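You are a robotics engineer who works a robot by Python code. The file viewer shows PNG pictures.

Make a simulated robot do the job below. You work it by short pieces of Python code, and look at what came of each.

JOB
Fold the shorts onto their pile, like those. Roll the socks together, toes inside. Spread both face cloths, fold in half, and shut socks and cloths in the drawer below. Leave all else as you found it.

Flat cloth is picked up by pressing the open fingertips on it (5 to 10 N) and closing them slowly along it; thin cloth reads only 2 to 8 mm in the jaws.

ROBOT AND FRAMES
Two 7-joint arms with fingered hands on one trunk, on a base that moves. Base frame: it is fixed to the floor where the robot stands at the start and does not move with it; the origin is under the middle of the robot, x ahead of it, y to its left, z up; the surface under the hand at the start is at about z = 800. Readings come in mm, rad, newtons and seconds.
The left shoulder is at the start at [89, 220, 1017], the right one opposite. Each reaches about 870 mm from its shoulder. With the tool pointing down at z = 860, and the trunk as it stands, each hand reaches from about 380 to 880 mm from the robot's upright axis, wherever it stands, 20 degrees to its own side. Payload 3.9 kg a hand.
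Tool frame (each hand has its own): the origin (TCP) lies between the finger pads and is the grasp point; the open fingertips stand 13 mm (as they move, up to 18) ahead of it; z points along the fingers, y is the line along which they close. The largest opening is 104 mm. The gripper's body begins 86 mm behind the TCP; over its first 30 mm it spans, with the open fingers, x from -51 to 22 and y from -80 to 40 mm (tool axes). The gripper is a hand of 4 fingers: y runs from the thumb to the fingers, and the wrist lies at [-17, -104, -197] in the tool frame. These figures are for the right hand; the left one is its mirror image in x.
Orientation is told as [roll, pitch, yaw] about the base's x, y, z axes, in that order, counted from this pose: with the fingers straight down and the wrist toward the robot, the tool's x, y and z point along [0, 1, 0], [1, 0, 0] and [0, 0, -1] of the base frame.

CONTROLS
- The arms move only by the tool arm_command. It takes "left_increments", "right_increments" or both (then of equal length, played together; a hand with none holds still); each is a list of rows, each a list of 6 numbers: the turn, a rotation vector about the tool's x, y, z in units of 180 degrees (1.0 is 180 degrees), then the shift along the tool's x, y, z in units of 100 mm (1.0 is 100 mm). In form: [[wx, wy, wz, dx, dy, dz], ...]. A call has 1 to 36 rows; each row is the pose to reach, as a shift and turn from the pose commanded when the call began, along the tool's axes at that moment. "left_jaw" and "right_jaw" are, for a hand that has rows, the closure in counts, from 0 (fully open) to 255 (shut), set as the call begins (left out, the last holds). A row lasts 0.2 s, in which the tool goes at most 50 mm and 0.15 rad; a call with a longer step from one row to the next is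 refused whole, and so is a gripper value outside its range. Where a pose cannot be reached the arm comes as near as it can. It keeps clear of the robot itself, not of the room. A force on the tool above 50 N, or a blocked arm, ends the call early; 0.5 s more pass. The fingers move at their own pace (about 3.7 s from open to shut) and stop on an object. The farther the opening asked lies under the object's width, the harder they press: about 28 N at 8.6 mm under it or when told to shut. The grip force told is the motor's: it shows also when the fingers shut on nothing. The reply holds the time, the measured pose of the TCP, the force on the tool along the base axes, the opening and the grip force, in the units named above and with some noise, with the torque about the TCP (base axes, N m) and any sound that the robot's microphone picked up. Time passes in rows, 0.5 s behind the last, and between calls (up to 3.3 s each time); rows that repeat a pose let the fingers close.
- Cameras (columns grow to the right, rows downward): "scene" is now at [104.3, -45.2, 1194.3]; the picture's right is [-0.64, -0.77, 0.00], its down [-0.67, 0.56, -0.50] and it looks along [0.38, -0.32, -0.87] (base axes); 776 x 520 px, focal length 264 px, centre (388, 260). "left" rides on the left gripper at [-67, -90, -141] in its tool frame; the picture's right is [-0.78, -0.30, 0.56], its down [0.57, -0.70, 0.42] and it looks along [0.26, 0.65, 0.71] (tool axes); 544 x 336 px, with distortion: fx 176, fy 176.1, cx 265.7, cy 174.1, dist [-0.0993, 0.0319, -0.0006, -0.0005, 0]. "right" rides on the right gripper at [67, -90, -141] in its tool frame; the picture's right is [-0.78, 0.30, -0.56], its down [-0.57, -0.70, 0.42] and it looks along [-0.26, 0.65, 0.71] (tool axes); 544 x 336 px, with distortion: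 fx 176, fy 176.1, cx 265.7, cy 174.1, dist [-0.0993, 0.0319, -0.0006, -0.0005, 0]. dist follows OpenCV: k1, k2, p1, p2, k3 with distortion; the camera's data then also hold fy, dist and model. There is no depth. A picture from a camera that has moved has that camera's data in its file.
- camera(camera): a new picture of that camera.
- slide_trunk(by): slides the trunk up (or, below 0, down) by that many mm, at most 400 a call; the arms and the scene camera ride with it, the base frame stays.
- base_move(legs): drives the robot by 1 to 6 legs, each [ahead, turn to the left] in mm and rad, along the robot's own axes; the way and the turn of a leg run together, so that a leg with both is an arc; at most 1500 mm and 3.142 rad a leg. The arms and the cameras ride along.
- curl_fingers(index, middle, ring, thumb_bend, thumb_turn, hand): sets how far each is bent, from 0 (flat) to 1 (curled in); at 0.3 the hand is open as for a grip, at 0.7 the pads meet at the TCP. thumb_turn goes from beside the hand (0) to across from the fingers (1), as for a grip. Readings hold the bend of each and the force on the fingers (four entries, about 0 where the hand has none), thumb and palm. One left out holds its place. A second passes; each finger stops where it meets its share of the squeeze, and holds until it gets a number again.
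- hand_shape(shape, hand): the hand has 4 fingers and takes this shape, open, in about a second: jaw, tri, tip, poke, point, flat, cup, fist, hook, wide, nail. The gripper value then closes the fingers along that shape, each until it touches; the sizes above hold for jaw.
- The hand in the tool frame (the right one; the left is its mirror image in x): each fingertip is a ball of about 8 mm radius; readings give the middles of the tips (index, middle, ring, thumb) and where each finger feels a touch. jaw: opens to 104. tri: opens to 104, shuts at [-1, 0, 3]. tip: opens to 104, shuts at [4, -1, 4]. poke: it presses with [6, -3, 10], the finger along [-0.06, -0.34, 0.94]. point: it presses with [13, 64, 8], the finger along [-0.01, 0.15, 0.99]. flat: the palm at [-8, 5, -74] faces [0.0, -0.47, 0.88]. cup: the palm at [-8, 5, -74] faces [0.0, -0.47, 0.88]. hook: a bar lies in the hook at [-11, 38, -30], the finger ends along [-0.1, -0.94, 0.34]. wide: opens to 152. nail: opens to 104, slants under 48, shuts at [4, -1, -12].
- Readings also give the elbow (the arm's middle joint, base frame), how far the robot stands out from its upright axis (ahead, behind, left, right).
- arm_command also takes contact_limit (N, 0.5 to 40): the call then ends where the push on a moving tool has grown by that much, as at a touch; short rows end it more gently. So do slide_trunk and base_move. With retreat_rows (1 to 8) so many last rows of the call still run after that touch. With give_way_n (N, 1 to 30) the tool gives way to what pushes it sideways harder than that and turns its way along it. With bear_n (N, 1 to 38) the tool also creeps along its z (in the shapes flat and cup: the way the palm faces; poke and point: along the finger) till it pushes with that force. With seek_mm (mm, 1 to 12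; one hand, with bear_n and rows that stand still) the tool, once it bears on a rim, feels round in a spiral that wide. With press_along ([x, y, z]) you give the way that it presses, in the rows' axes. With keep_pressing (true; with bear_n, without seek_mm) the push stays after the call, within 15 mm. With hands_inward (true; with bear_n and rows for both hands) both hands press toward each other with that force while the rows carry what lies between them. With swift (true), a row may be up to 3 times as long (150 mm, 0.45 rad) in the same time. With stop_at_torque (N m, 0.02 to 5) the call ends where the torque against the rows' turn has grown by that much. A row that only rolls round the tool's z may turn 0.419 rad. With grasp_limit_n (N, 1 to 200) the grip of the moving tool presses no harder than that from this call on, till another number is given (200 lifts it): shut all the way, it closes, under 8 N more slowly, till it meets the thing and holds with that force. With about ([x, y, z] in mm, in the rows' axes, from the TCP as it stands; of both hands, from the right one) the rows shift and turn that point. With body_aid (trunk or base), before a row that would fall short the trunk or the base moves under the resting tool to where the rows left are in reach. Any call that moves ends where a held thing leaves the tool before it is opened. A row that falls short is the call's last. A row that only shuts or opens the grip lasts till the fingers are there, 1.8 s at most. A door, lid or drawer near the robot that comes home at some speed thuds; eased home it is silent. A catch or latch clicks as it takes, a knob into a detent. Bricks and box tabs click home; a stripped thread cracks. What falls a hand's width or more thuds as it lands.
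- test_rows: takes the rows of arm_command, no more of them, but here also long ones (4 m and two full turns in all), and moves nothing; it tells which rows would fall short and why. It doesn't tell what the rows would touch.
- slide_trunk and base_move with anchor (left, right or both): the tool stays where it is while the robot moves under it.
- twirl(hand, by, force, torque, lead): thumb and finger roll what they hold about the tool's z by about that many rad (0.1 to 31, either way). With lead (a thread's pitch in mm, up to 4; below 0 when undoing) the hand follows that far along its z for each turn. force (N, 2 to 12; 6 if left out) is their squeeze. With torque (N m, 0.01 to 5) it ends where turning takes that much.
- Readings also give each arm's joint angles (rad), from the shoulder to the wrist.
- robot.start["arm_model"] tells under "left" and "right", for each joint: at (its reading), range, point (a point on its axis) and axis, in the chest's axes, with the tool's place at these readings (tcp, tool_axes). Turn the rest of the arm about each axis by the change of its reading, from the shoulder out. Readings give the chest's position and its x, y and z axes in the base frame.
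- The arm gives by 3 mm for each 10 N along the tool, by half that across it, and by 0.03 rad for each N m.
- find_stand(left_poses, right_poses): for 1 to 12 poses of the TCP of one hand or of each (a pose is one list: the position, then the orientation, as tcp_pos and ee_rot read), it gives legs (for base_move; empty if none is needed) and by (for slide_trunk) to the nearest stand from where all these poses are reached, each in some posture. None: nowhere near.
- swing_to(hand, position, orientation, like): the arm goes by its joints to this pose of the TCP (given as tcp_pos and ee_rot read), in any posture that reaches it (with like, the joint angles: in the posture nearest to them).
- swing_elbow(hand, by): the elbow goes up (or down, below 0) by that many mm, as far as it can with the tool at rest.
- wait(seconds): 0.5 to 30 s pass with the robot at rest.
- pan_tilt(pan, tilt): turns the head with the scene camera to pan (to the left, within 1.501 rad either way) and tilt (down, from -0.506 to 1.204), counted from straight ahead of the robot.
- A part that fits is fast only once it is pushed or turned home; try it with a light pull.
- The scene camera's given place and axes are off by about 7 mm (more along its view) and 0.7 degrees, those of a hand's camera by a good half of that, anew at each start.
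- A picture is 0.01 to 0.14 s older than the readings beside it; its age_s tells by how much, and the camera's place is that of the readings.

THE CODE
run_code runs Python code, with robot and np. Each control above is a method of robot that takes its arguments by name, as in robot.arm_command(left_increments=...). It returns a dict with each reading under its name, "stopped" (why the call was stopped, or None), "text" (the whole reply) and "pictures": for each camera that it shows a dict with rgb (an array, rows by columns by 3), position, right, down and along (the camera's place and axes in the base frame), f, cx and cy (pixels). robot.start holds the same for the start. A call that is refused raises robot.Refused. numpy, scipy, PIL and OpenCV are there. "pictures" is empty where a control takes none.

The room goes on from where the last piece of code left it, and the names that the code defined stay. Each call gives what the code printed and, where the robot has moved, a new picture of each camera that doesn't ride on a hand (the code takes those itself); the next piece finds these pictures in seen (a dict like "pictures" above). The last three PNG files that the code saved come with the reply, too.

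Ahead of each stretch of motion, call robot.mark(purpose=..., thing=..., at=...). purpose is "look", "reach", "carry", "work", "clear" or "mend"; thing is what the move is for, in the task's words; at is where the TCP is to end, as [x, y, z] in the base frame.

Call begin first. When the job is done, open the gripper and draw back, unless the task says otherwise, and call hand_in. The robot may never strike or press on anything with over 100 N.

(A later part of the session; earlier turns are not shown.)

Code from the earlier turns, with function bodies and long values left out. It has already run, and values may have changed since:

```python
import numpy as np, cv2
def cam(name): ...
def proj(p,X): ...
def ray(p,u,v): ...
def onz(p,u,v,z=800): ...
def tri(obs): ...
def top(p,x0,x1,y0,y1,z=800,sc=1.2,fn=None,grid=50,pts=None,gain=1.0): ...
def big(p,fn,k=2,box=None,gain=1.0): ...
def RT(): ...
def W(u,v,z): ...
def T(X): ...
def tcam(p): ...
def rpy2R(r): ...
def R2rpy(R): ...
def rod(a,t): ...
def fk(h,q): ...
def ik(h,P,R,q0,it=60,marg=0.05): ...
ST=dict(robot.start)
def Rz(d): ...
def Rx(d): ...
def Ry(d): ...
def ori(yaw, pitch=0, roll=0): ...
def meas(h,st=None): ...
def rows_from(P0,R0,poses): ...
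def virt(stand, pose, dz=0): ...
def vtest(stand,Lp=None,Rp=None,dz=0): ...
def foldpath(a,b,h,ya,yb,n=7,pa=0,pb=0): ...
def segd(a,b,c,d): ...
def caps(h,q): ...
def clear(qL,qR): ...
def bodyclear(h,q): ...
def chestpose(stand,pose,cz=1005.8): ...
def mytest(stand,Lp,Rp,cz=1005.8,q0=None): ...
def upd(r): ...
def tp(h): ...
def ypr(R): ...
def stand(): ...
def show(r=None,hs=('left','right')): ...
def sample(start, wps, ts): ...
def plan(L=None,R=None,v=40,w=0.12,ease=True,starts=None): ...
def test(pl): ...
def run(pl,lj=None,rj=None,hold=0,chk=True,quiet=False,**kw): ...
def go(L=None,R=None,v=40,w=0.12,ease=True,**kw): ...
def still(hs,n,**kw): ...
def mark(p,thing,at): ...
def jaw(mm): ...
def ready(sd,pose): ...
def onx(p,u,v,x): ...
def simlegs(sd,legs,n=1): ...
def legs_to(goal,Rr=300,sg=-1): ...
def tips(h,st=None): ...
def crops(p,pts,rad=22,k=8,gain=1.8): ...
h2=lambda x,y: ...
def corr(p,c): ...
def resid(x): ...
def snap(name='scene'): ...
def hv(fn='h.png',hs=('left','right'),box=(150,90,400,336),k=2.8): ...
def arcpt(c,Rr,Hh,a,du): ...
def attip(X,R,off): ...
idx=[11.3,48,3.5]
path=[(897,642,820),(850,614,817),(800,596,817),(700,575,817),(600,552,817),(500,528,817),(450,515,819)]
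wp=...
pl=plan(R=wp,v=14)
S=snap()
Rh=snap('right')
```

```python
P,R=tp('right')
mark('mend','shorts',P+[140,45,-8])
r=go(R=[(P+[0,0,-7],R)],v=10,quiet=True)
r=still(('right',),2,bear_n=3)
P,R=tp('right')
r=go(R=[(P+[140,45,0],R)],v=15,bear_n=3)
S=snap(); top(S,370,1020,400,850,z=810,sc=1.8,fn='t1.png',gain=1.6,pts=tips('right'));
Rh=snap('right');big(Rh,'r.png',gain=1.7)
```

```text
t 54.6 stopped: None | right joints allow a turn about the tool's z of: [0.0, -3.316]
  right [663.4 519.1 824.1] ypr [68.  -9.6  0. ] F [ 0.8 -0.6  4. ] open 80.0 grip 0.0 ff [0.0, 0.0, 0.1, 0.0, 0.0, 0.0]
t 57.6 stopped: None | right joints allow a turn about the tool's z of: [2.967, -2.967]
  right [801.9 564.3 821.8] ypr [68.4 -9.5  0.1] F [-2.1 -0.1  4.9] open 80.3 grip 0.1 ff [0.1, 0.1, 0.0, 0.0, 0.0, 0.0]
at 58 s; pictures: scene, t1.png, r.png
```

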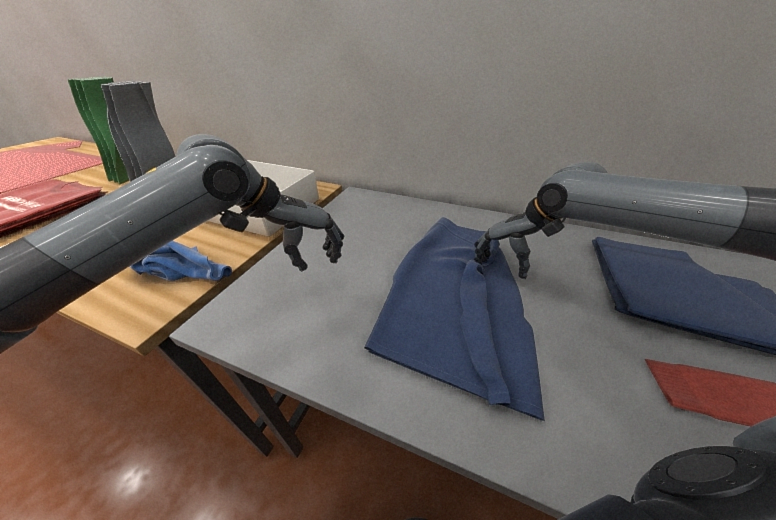

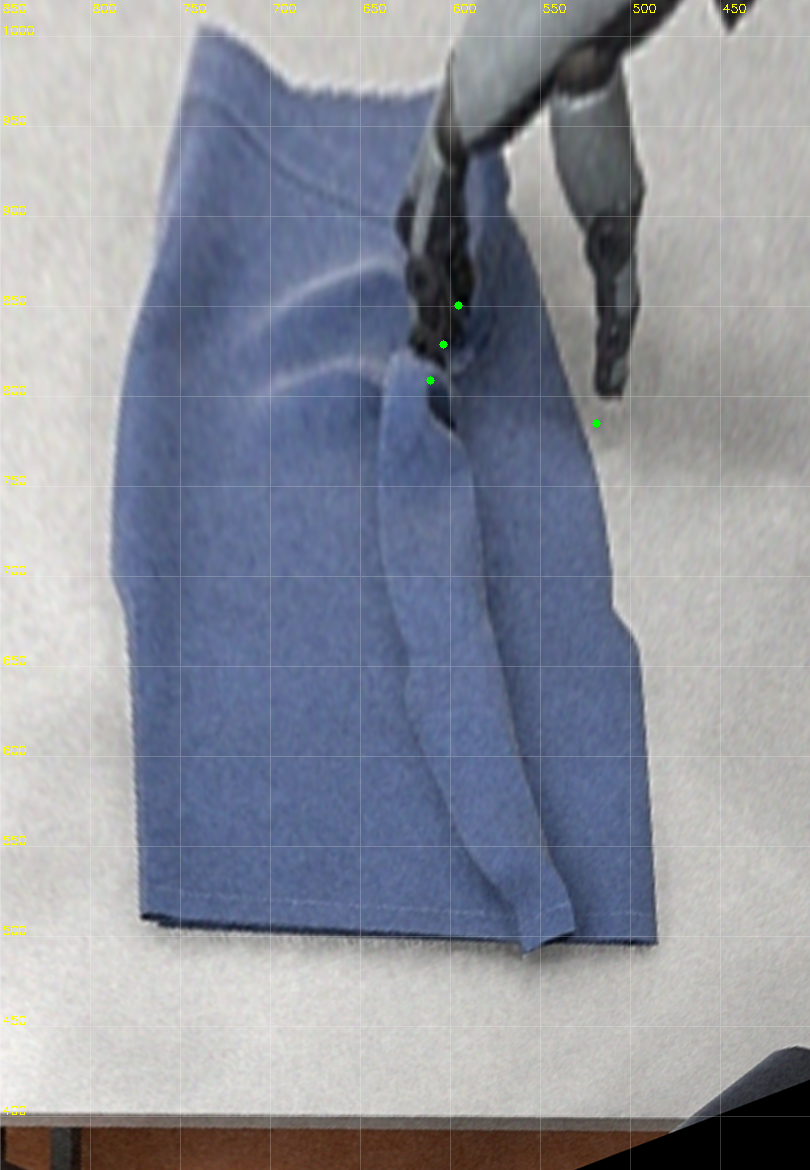

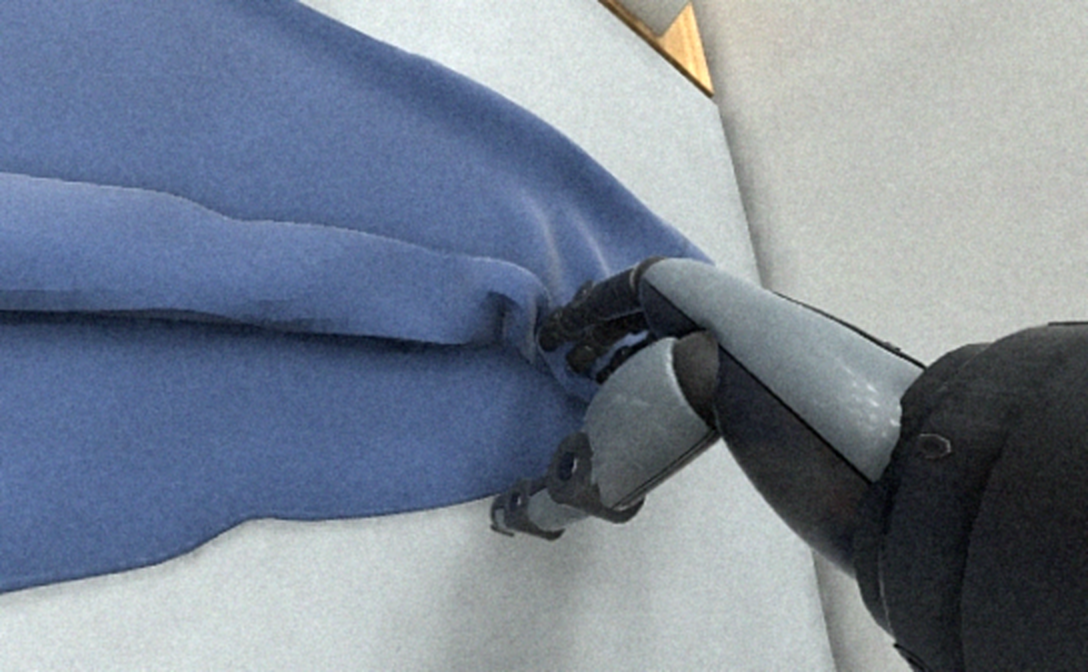

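```python
P,R=tp('right')
oS=ori(82,-10)
a0=attip((712,660,840),oS,idx);a1=attip((712,658,815),oS,idx);a2=attip((708,495,815),oS,idx)
Lw=[([660,830,880],ori(-20)),([712,762,850],ori(-2)),([714,760,824],ori(-2))]
Rw=[(P+[0,-5,35],R),a0,(a0[0]+[0,0,-12],oS)]
pl=plan(L=Lw,R=Rw,v=30);print(test(pl)); print(test({'left':Lw+[Lw[-1]]*2,'right':Rw+[a1,a2]}))
```

```text
every row is in reach
every row is in reach
at 58 s; pictures: scene
```

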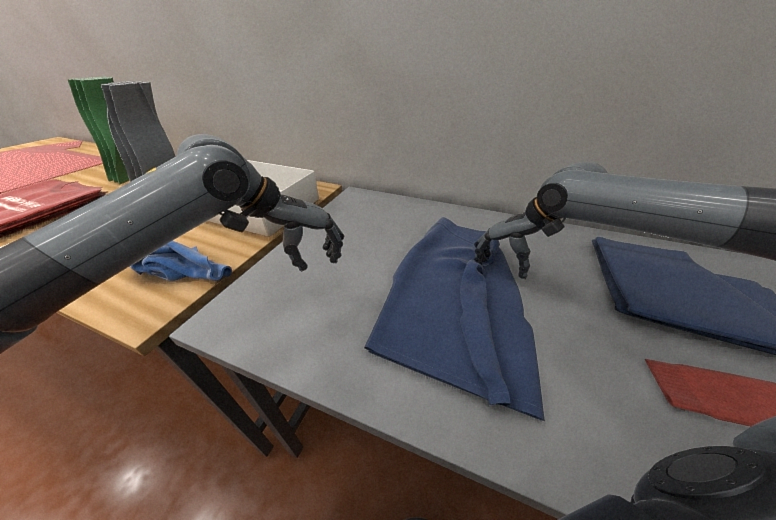

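```python
mark('mend','shorts',a0[0])
r=go(L=Lw[:2],R=[Rw[0],(a0[0]+[0,0,8],oS)],v=30,lj=jaw(60))
S=snap(); top(S,370,1020,400,850,z=810,sc=1.8,fn='t1.png',gain=1.6,pts=np.vstack([tips('right'),tips('left')]));
Rh=snap('right');big(Rh,'r.png',gain=1.7);Lh=snap('left');big(Lh,'l.png',gain=1.4)
```

```text
t 60.0 stopped: None | left joints allow a turn about the tool's z of: [1.396, -1.396] right joints allow a turn about the tool's z of: [1.745, -2.793]
  left [712.8 762.6 848.5] ypr [-1.7 -0.   0.3] F [-0.1 -0.3  0.1] open 58.6 grip 0.0 ff [0.1, 0.0, 0.1, 0.0, 0.0, 0.0]
  right [717.7 611.8 856.9] ypr [ 81.7 -10.3  -0.1] F [ 0.6  0.1 -0.3] open 79.8 grip 0.1 ff [0.0, 0.1, 0.0, 0.1, 0.0, 0.1]
at 60 s; pictures: scene, t1.png, r.png, l.png
```

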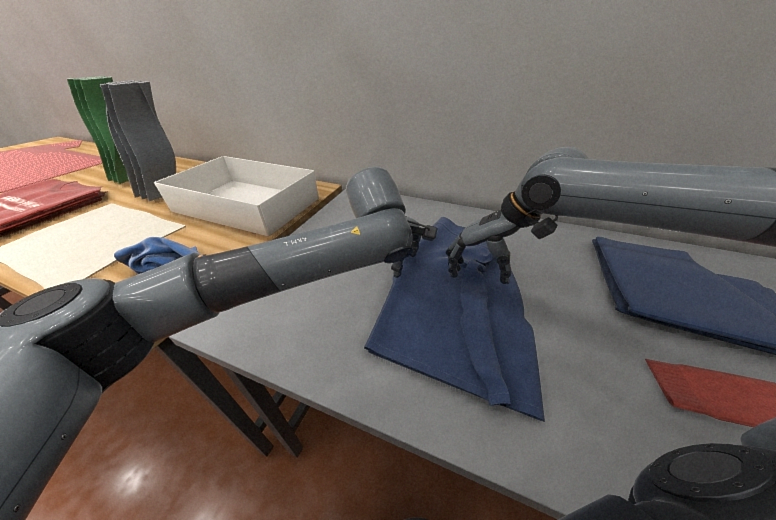

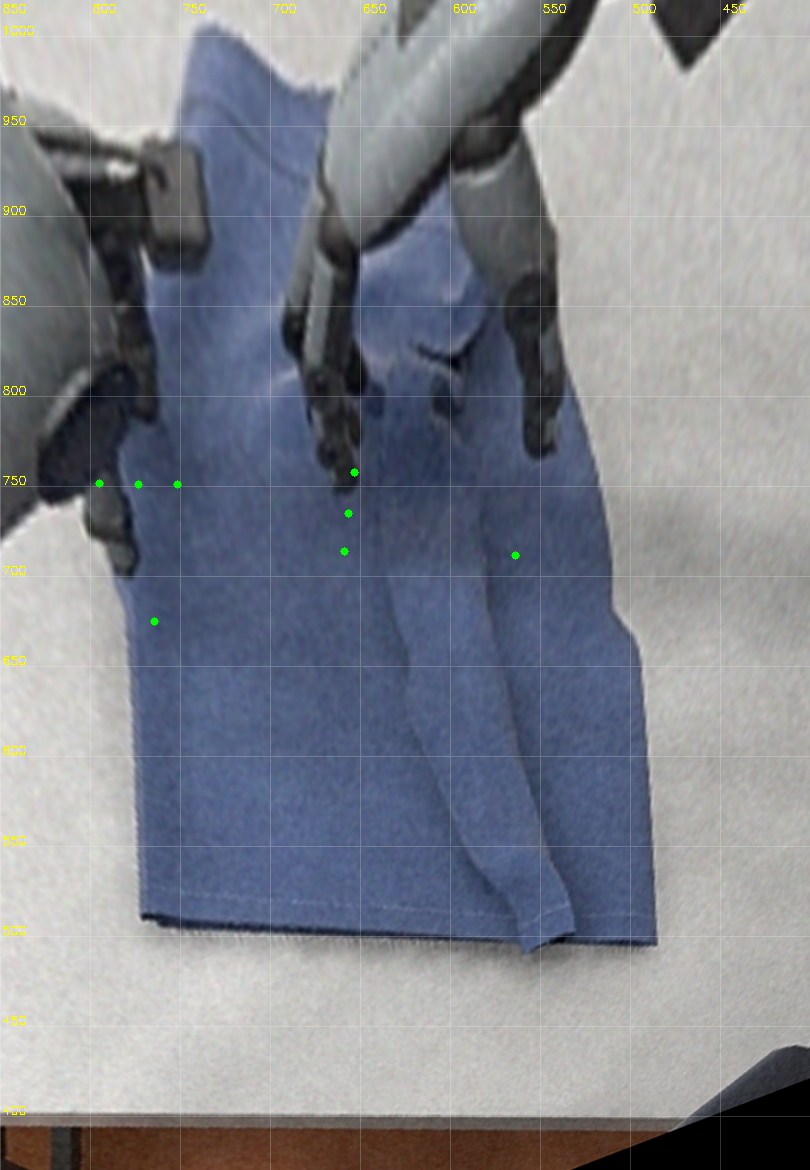

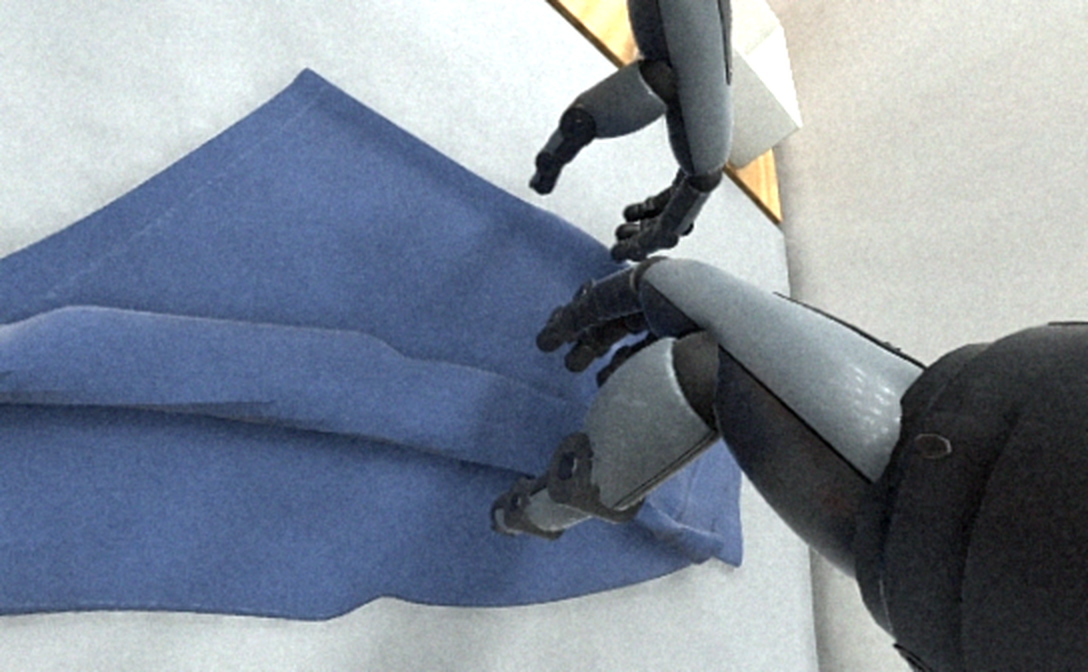

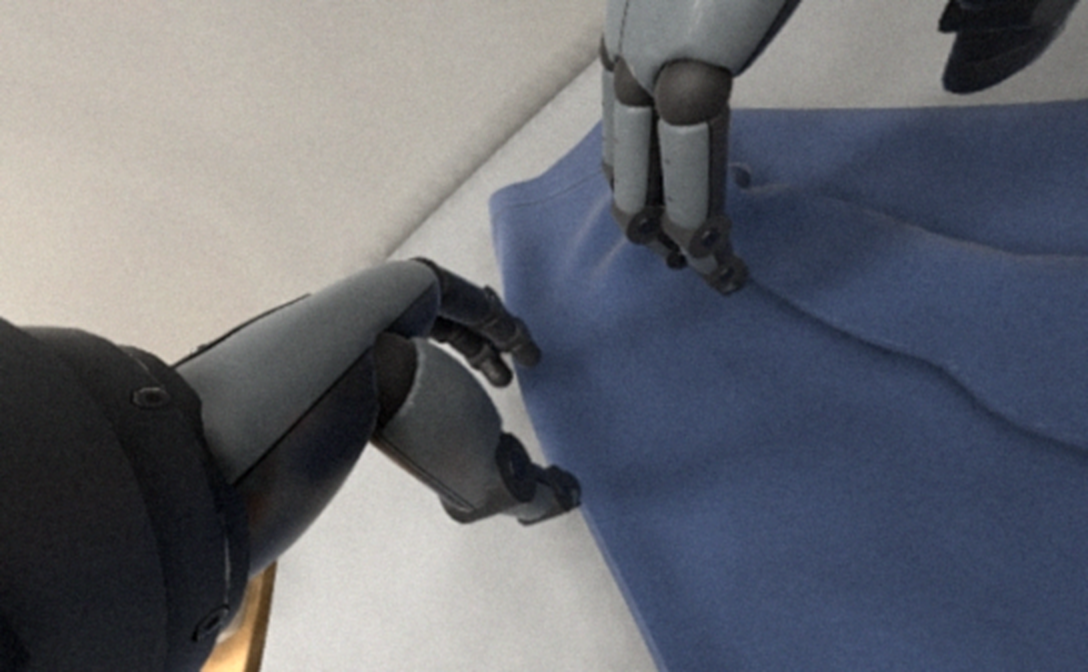

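```python
a1=attip((702,658,815),oS,idx);a2=attip((698,560,815),oS,idx)
r=go(L=[([714,754,822],ori(-2))],R=[(a1[0],oS)],v=15)
r=still(('left',),3,bear_n=6,keep_pressing=True)
mark('mend','shorts',a2[0])
r=go(R=[a2],v=12)
show()
S=snap(); top(S,370,1020,400,850,z=810,sc=1.8,fn='t1.png',gain=1.6,pts=np.vstack([tips('right'),tips('left')]));
Rh=snap('right');big(Rh,'r.png',gain=1.7);Lh=snap('left');big(Lh,'l.png',gain=1.4)
```

```text
t 61.3 stopped: None | left joints allow a turn about the tool's z of: [1.396, -1.396] right joints allow a turn about the tool's z of: [1.571, -2.793]
  left [713.8 754.3 822.4] ypr [-2.2  0.2 -0.1] F [-0.1 -0.3  0. ] open 58.6 grip 0.0 ff [0.0, 0.0, 0.1, 0.0, 0.1, 0.0]
  right [706.  610.2 826.5] ypr [ 82.1 -10.3   0.1] F [ 0.1 -0.1  0.2] open 80.0 grip 0.0 ff [0.0, 0.0, 0.1, 0.0, 0.0, 0.0]
t 62.2 stopped: None | left joints allow a turn about the tool's z of: [1.396, -1.396]
  left [714.5 753.7 816.3] ypr [-2.2  0.3 -0.1] F [-0.5 -0.4  3. ] open 58.6 grip 0.0 ff [0.0, 0.0, 0.0, 0.0, 0.0, 0.0]
t 64.6 stopped: None | right joints allow a turn about the tool's z of: [0.349, -2.967]
  right [701.8 511.8 827.5] ypr [82.  -9.7  0. ] F [ 0.4 -0.3  0. ] open 80.0 grip 0.0 ff [0.0, 0.0, 0.0, 0.0, 0.0, 0.0]
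  left [714.4 753.6 815.9] ypr [-2.2  0.7 -0.1] F [-0.6 -0.2  6. ] open 60.6 grip 0.1 ff [0.0, 0.0, 0.0, 0.0, 0.1, 0.0]
  right [701.8 511.8 827.5] ypr [82.  -9.7  0. ] F [ 0.4 -0.3  0. ] open 80.0 grip 0.0 ff [0.0, 0.0, 0.0, 0.0, 0.0, 0.0]
at 65 s; pictures: scene, t1.png, r.png, l.png
```

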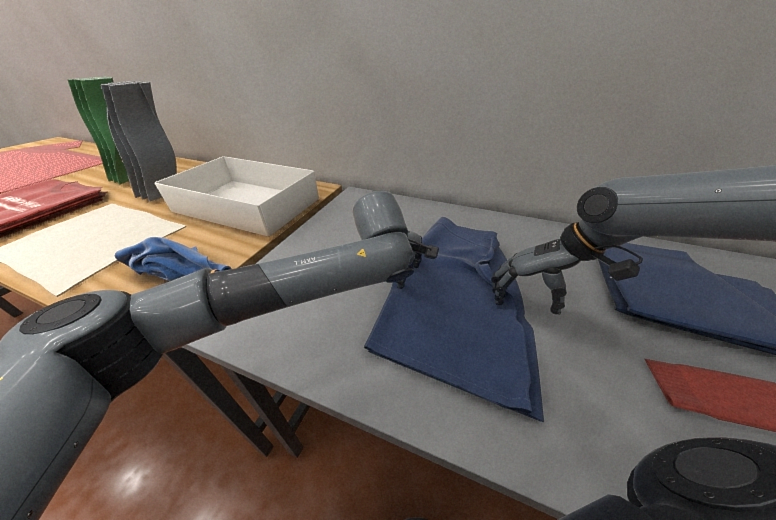

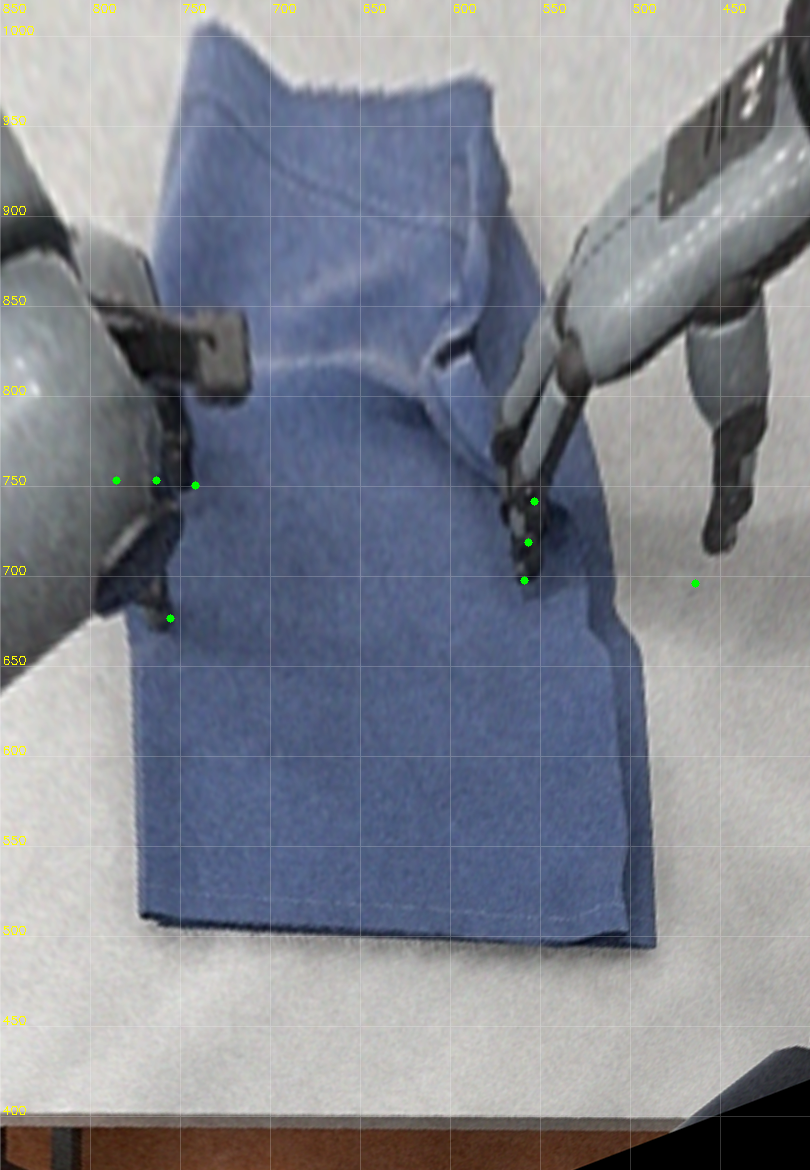

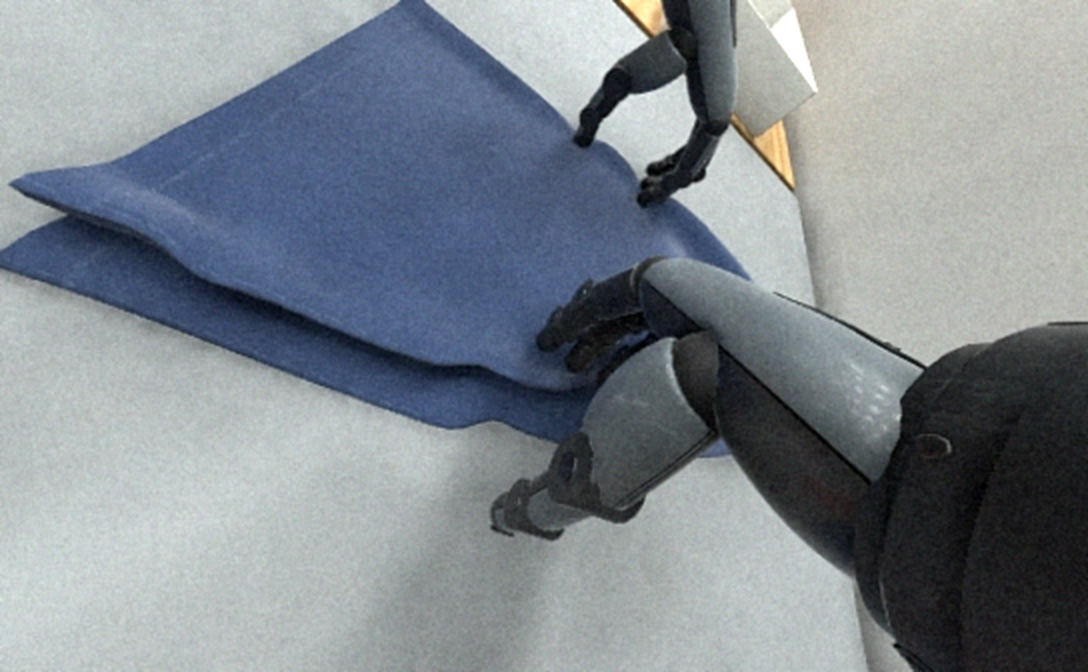

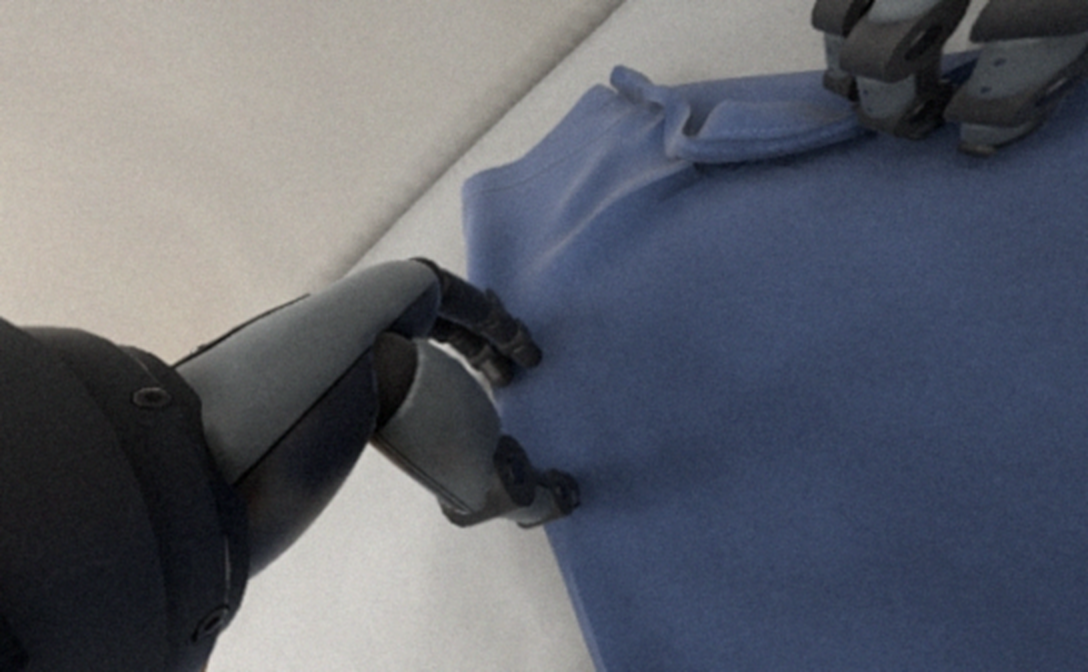

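```python
oS2=ori(95,-10)
wp=[attip((700,535,816),oS,idx),attip((720,545,845),oS,idx),attip((770,635,842),oS2,idx),attip((780,648,815),oS2,idx)]
b2=attip((802,535,815),oS2,idx)
print(test({'right':wp+[b2]}))
r=go(R=wp,v=22)
r=go(R=[b2],v=12)
S=snap(); top(S,370,1020,400,850,z=810,sc=1.8,fn='t1.png',gain=1.6,pts=np.vstack([tips('right'),tips('left')]));
Rh=snap('right');big(Rh,'r.png',gain=1.7);Lh=snap('left');big(Lh,'l.png',gain=1.4)
```

```text
every row is in reach
t 67.3 stopped: None | right joints allow a turn about the tool's z of: [2.094, -2.618]
  right [796.  602.4 825.7] ypr [ 95.1 -10.2   0. ] F [ 0.  -0.1  0.1] open 79.8 grip 0.0 ff [0.0, 0.1, 0.0, 0.0, 0.0, 0.1]
t 70.3 stopped: None | right joints allow a turn about the tool's z of: [0.873, -2.443]
  right [817.2 489.7 827.2] ypr [ 94.9 -10.2  -0.2] F [ 0.3  0.9 -0.1] open 80.0 grip 0.0 ff [0.0, 0.0, 0.1, 0.1, 0.0, 0.0]
at 70 s; pictures: scene, t1.png, r.png, l.png
```

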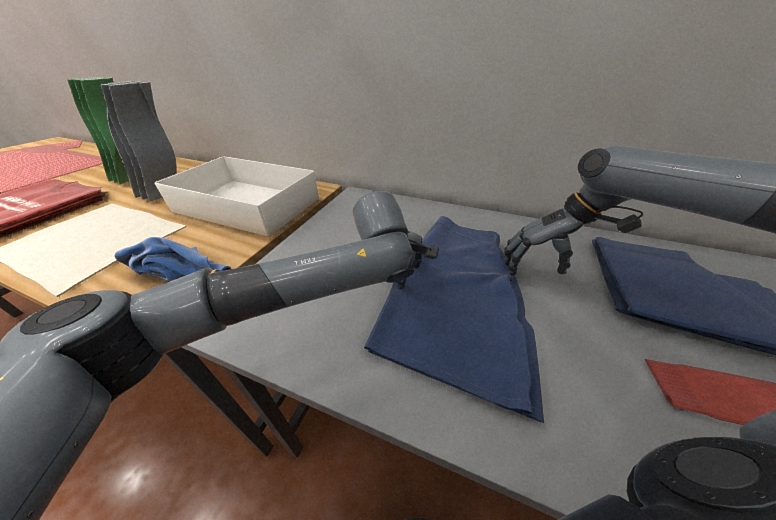

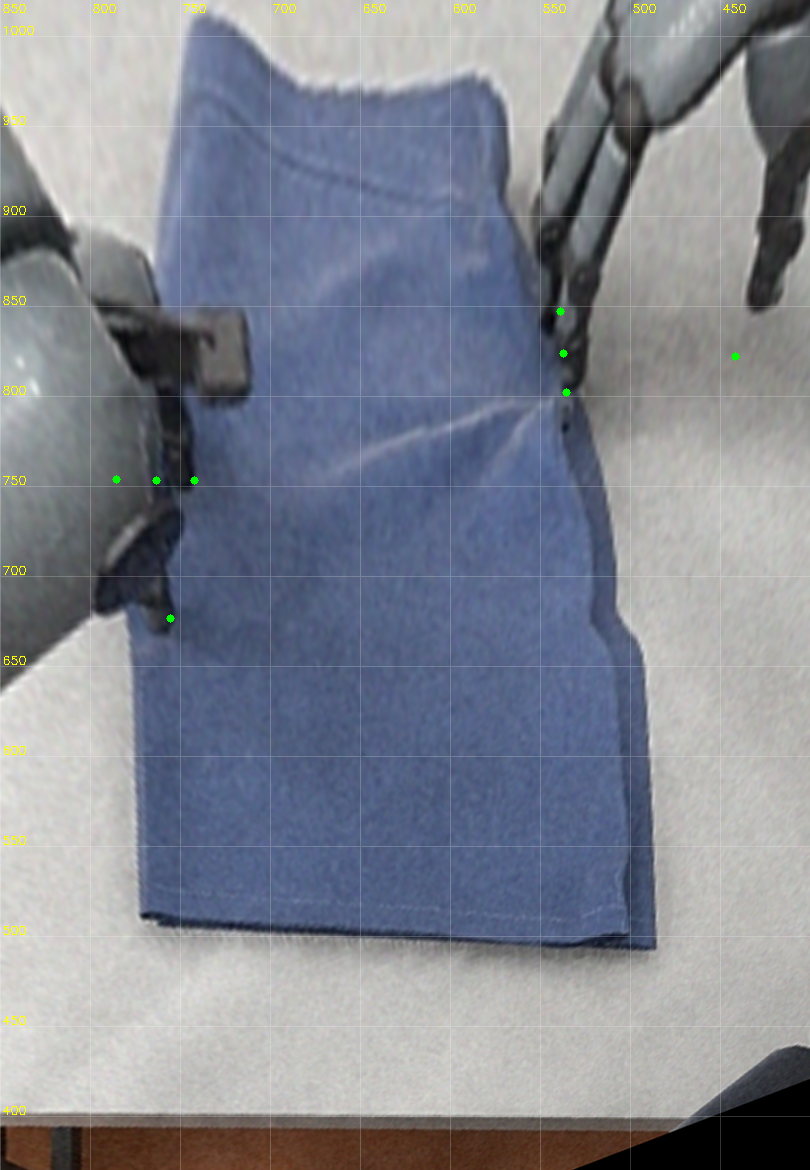

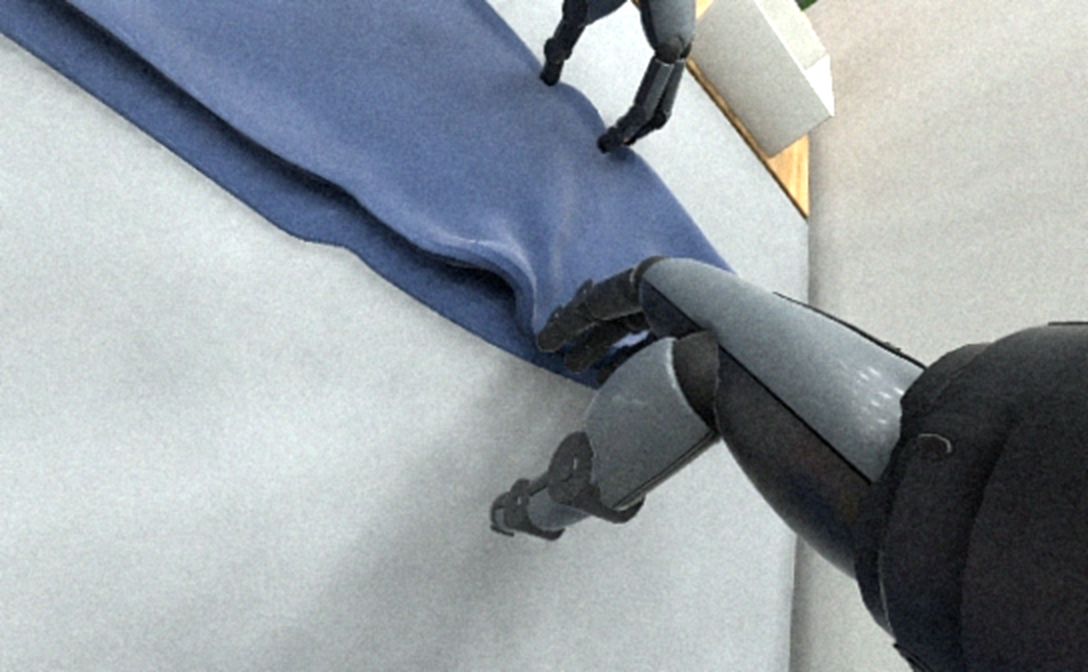

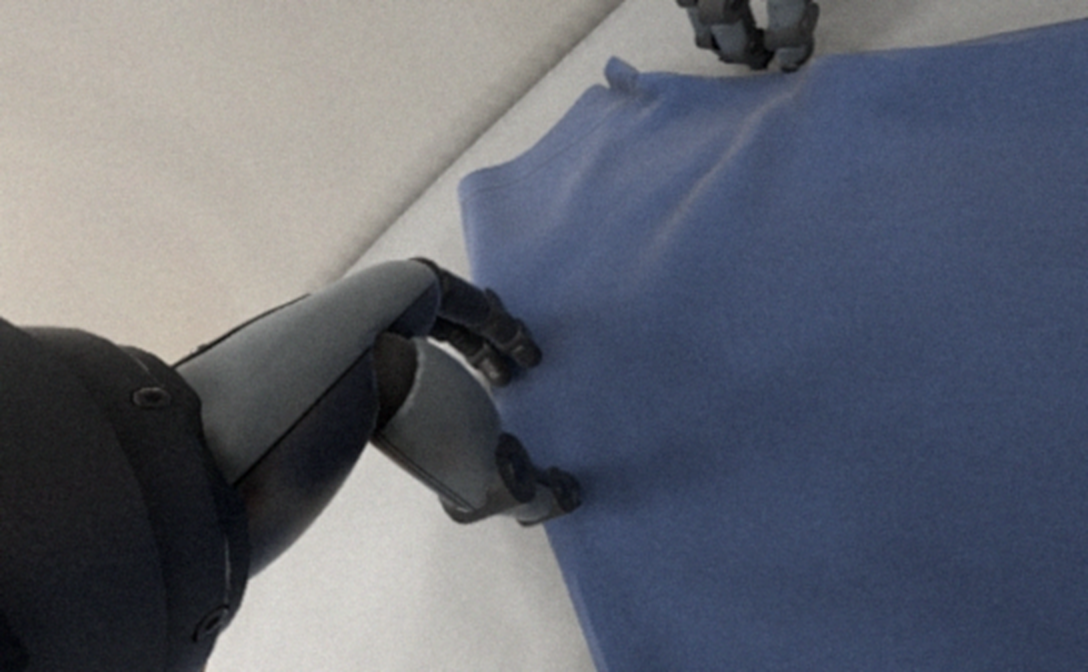

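```python
P,R=tp('right')
wp=[(P+[-5,-8,30],R),([740,530,865],ori(20,-2)),([712,553,845],ori(-2)),([712,553,824],ori(-2))]
mark('reach','shorts',wp[-1][0])
r=go(R=wp,v=25,rj=jaw(62))
r=still(('left','right'),4,bear_n=8)
S=snap(); top(S,370,1020,400,850,z=810,sc=1.8,fn='t1.png',gain=1.6,pts=np.vstack([tips('right'),tips('left')]));
H=hv()
```

```text
Traceback (most recent call last):
  File "code33", line 5, in <module>
    r=go(R=wp,v=25,rj=jaw(62))
  File "code8", line 70, in go
    def go(L=None,R=None,v=40,w=0.12,ease=True,**kw): return run(plan(L,R,v,w,ease),**kw)
                                                             ~~~^^^^^^^^^^^^^^^^^^^^^^^^^
  File "code8", line 60, in run
    if 'every row is in reach' not in t: raise RuntimeError(t)
                                         ^^^^^^^^^^^^^^^^^^^^^
RuntimeError: right hand would fall short: row 16, 17, 18 (row 16: joint 1, 4 at its end (1 is at the shoulder); short by 8.0 mm and 0.052 rad; another posture of the arm reaches the last pose; with body_aid the robot looks for a place from which the rows are in reach)
at 70 s; pictures: scene
```

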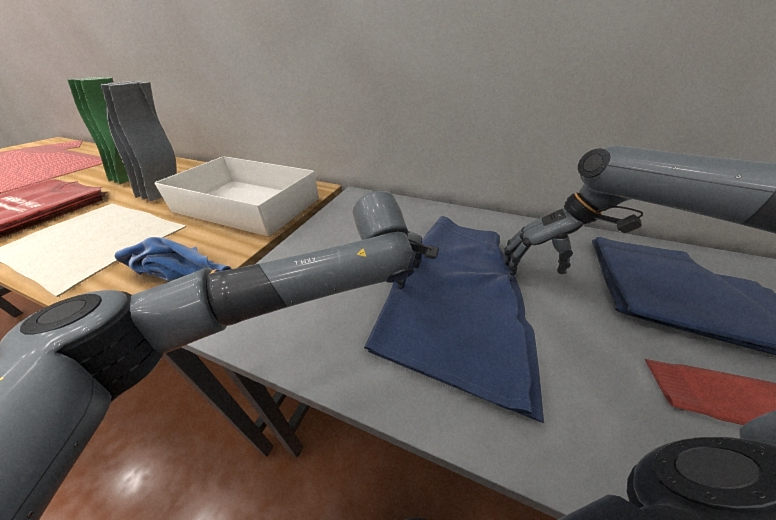

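```python
sd=stand()
for hd in (20,10,0):
    print(hd,vtest((sd[0],sd[1],hd),[([714,754,816],ori(-2)),([714,754,1100],ori(-2,15))],[([712,553,816],ori(-2)),([712,553,1100],ori(-2,15))])['text'].split('left fingertips')[0][:250])
for sB in [(140,80,10),(140,120,10),(140,160,0),(150,100,5),(170,100,10)]:
  for dz in (0,80):
    Lp=[([750,302,1110],ori(0,15)),([965,302,1110],ori(0,25)),([965,302,1040],ori(0,30)),([775,302,855],ori(0,38))]
    Rp=[([750,101,1110],ori(0,15)),([965,101,1110],ori(0,25)),([965,101,1040],ori(0,30)),([775,101,855],ori(0,38))]
    print(sB,dz,vtest(sB,Lp,Rp,dz)['text'].split('left fingertips')[0][:200].replace('\n',' '))
```

```text
20 every row is in reach

10 every row is in reach

0 every row is in reach

(140, 80, 10) 0 every row is in reach 
(140, 80, 10) 80 every row is in reach 
(140, 120, 10) 0 every row is in reach 
(140, 120, 10) 80 every row is in reach 
(140, 160, 0) 0 every row is in reach 
(140, 160, 0) 80 every row is in reach 
(150, 100, 5) 0 every row is in reach 
(150, 100, 5) 80 every row is in reach 
(170, 100, 10) 0 every row is in reach 
(170, 100, 10) 80 every row is in reach
at 70 s; pictures: scene
```

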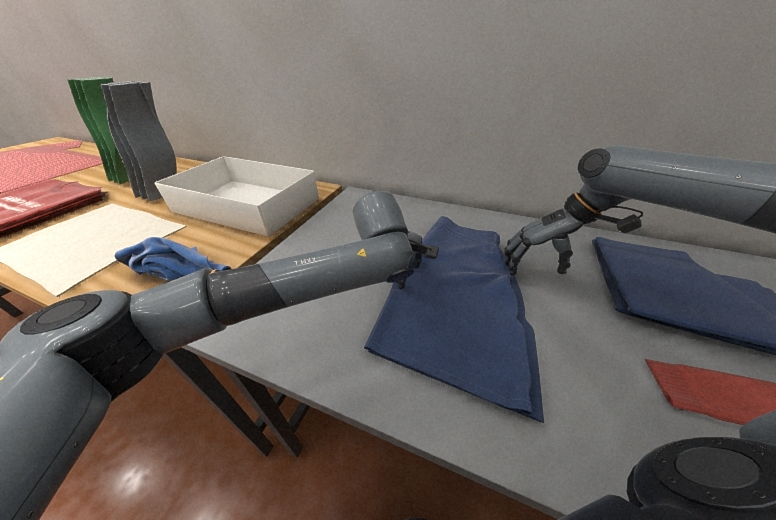

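```python
mark('reach','shorts',[712,553,816])
r=upd(robot.base_move(legs=[[0,-0.44]],anchor='both'));show(r);print(stand())
P,R=tp('right')
wp=[(P+[-5,-8,30],R),([740,530,865],ori(20,-2)),([712,553,845],ori(-2)),([712,553,824],ori(-2))]
r=go(R=wp,v=25,rj=jaw(62))
S=snap(); top(S,370,1020,400,850,z=810,sc=1.8,fn='t1.png',gain=1.6,pts=np.vstack([tips('right'),tips('left')]));
H=hv()
```

```text
t 75.0 stopped: None | 
  left [714.7 752.9 815.8] ypr [-2.3  0.2 -0.2] F [ 0.  -2.2  6. ] open 45.5 grip 0.1 ff [0.0, 0.0, 0.0, 0.0, 0.0, 0.0]
  right [817.4 490.3 826.7] ypr [94.9 -9.9  0.3] F [ 0.4 -0.2  0.1] open 81.2 grip 0.1 ff [0.0, 0.1, 0.1, 0.0, 0.1, 0.0]
(np.float64(152.62569500781623), np.float64(571.083222677204), 13.107578165970505)
t 79.1 stopped: None | right joints allow a turn about the tool's z of: [1.396, -4.363]
  right [711.6 553.1 824.6] ypr [-1.9  0.1  0. ] F [0.1 0.3 0.3] open 62.9 grip 0.1 ff [0.0, 0.0, 0.1, 0.1, 0.0, 0.0]
at 79 s; pictures: scene, t1.png, h.png
```

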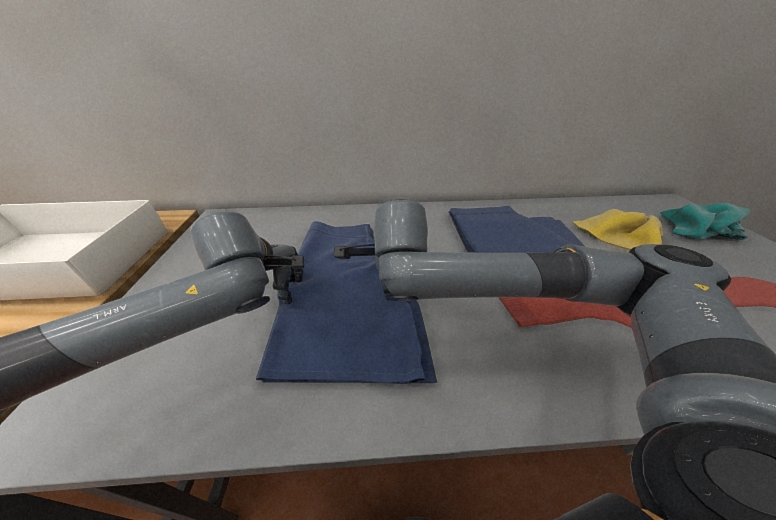

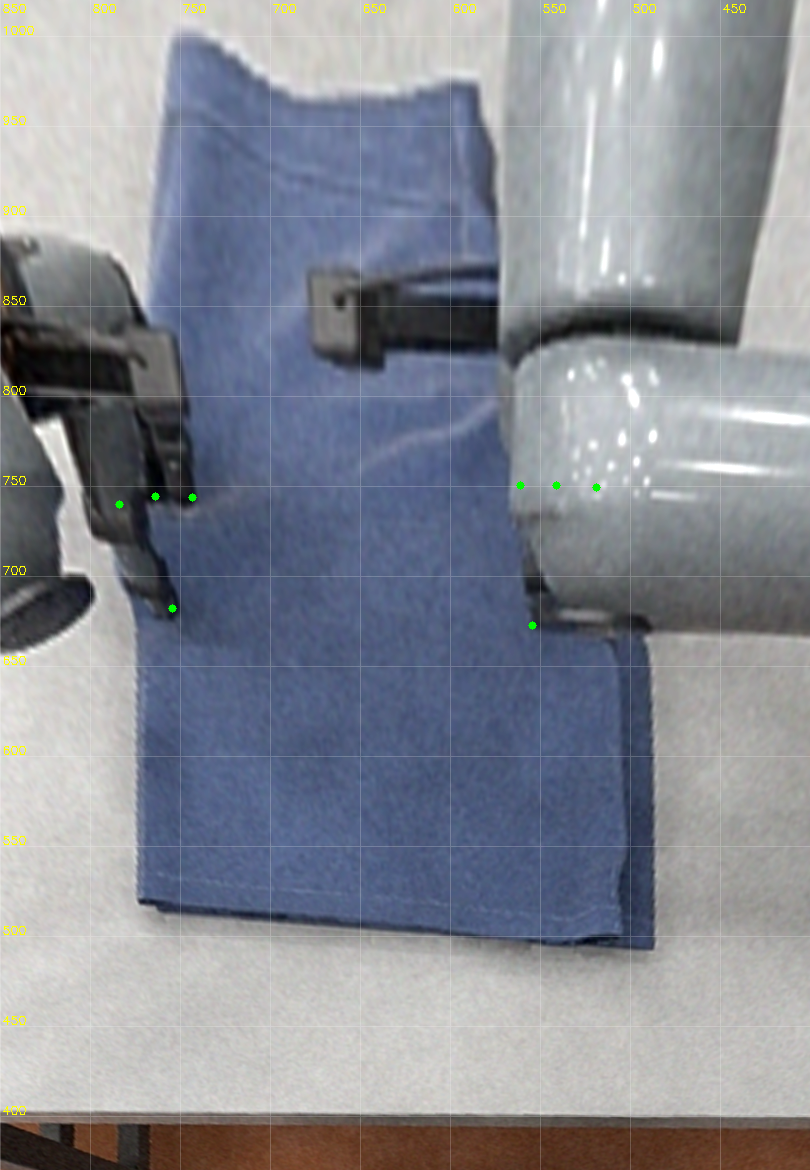

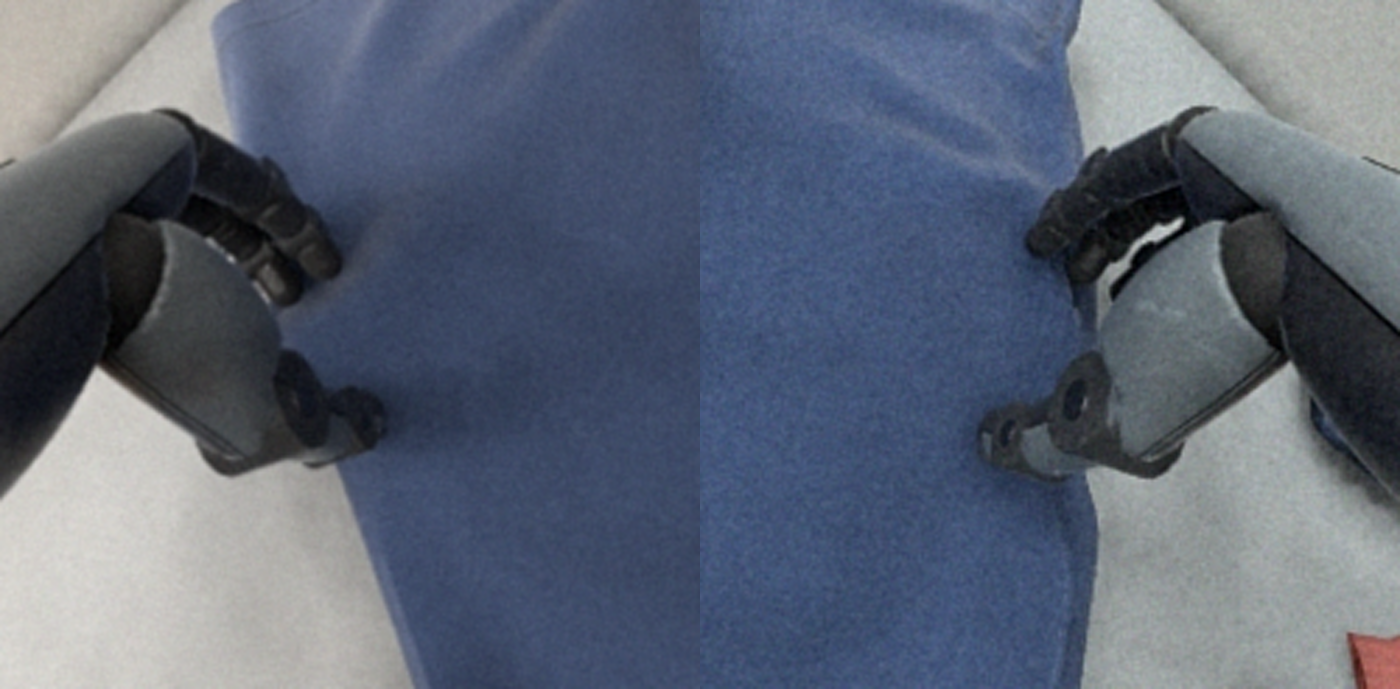

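```python
r=go(R=[([710,561,819],ori(-3))],v=10,quiet=True)
r=still(('left','right'),3,bear_n=8)
r=still(('left','right'),12,bear_n=8,left_jaw=255,right_jaw=255)
H=hv(); print(ST['left_fingertips'],ST['right_fingertips'])
```

```text
t 80.9 stopped: None | left joints allow a turn about the tool's z of: [3.665, -0.698] right joints allow a turn about the tool's z of: [1.047, -4.363]
  left [714.9 753.6 815.7] ypr [-2.2  0.4 -0.1] F [ 0.6 -1.2  8.1] open 44.4 grip 0.3 ff [0.0, 0.1, 0.0, 0.1, 0.1, 0.1]
  right [710.3 561.4 813.3] ypr [-2.9  0.2  0.2] F [1.5 0.2 6.7] open 61.2 grip 0.0 ff [0.0, 0.0, 0.1, 0.0, 0.0, 0.1]
t 86.1 stopped: None | left joints allow a turn about the tool's z of: [3.665, -0.698] right joints allow a turn about the tool's z of: [1.047, -4.363]
  left [714.1 753.9 817.1] ypr [-2.2  0.4 -0.2] F [ 1.1 -1.6  7.9] open 5.2 grip 28.6 ff [0.0, 0.0, 0.1, 0.0, 0.0, 0.0]
  right [709.4 562.8 814.6] ypr [-2.8  0.3  0.2] F [-0.8  2.   8.2] open 0.0 grip 28.0 ff [0.0, 0.0, 0.0, 0.0, 0.0, 0.0]
[[-8.0, 11.0, 5.6], [10.2, 10.1, 4.4], [29.9, 5.9, 0.5], [-1.3, -8.8, 0.0]] [[7.3, 1.7, 4.1], [-11.0, 2.6, 5.2], [-28.9, 1.6, 1.3], [0.7, -17.4, 2.8]]
at 86 s; pictures: scene, h.png
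```

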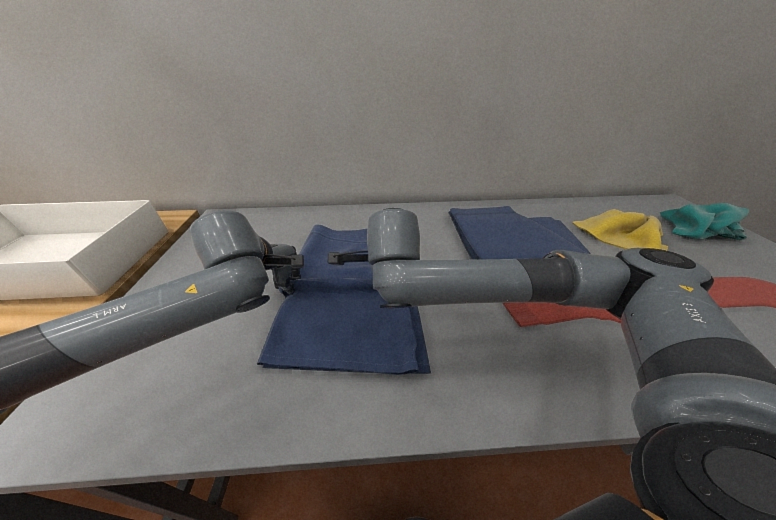

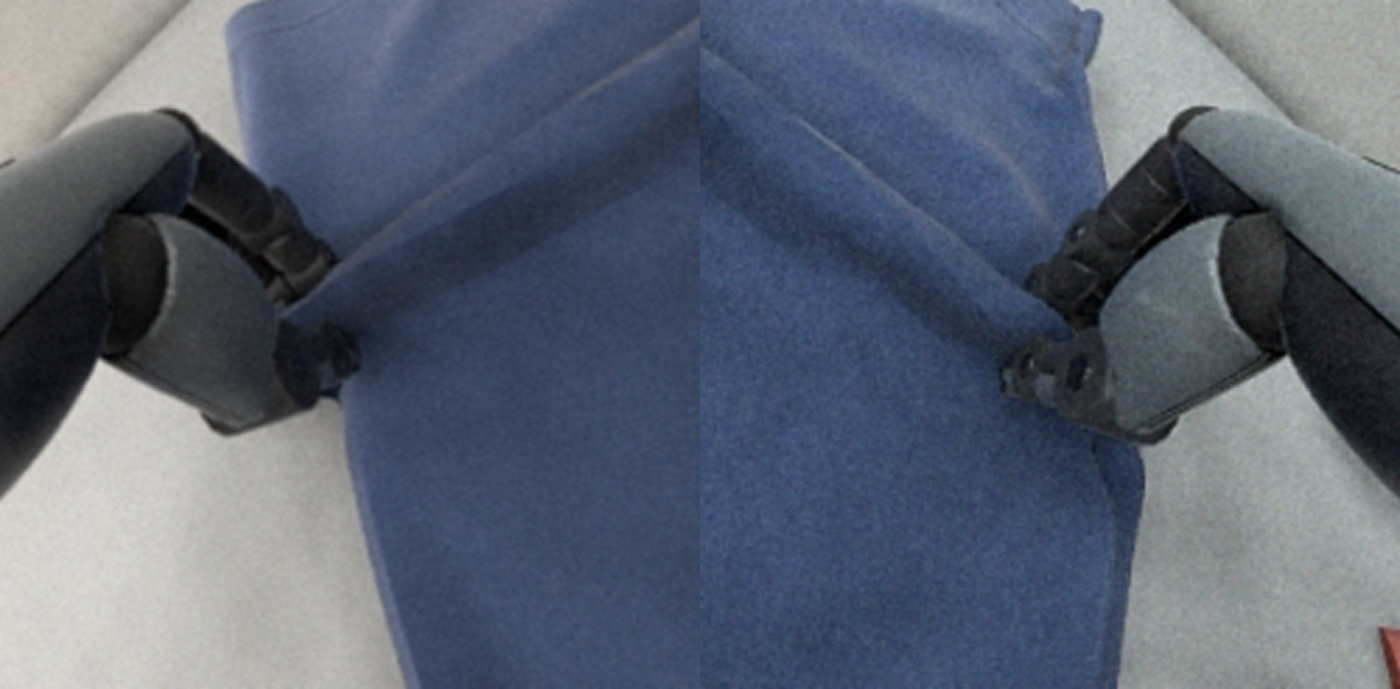

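```python
mark('carry','shorts',[775,101,855])
r=go(L=[([714,754,920],ori(-2))],R=[([710,562,918],ori(-3))],v=22)
Rh=snap('right');big(Rh,'r.png',gain=1.7);Lh=snap('left');big(Lh,'l.png',gain=1.4);S=snap();big(S,'s.png',k=4,box=(220,180,520,420),gain=1.5)
```

```text
t 87.9 stopped: None | left joints allow a turn about the tool's z of: [2.443, -0.698] right joints allow a turn about the tool's z of: [1.047, -4.189]
  left [714.9 754.1 915. ] ypr [-1.8 -0.2 -0.1] F [-0.5 -2.  -0.4] open 2.9 grip 27.6 ff [0.1, 0.0, 0.0, 0.1, 0.1, 0.0]
  right [711.8 561.3 913.6] ypr [-3.5 -0.4 -0. ] F [ 0.2  2.2 -0.6] open 0.0 grip 28.1 ff [0.0, 0.0, 0.1, 0.0, 0.0, 0.0]
at 88 s; pictures: scene, r.png, l.png, s.png
```

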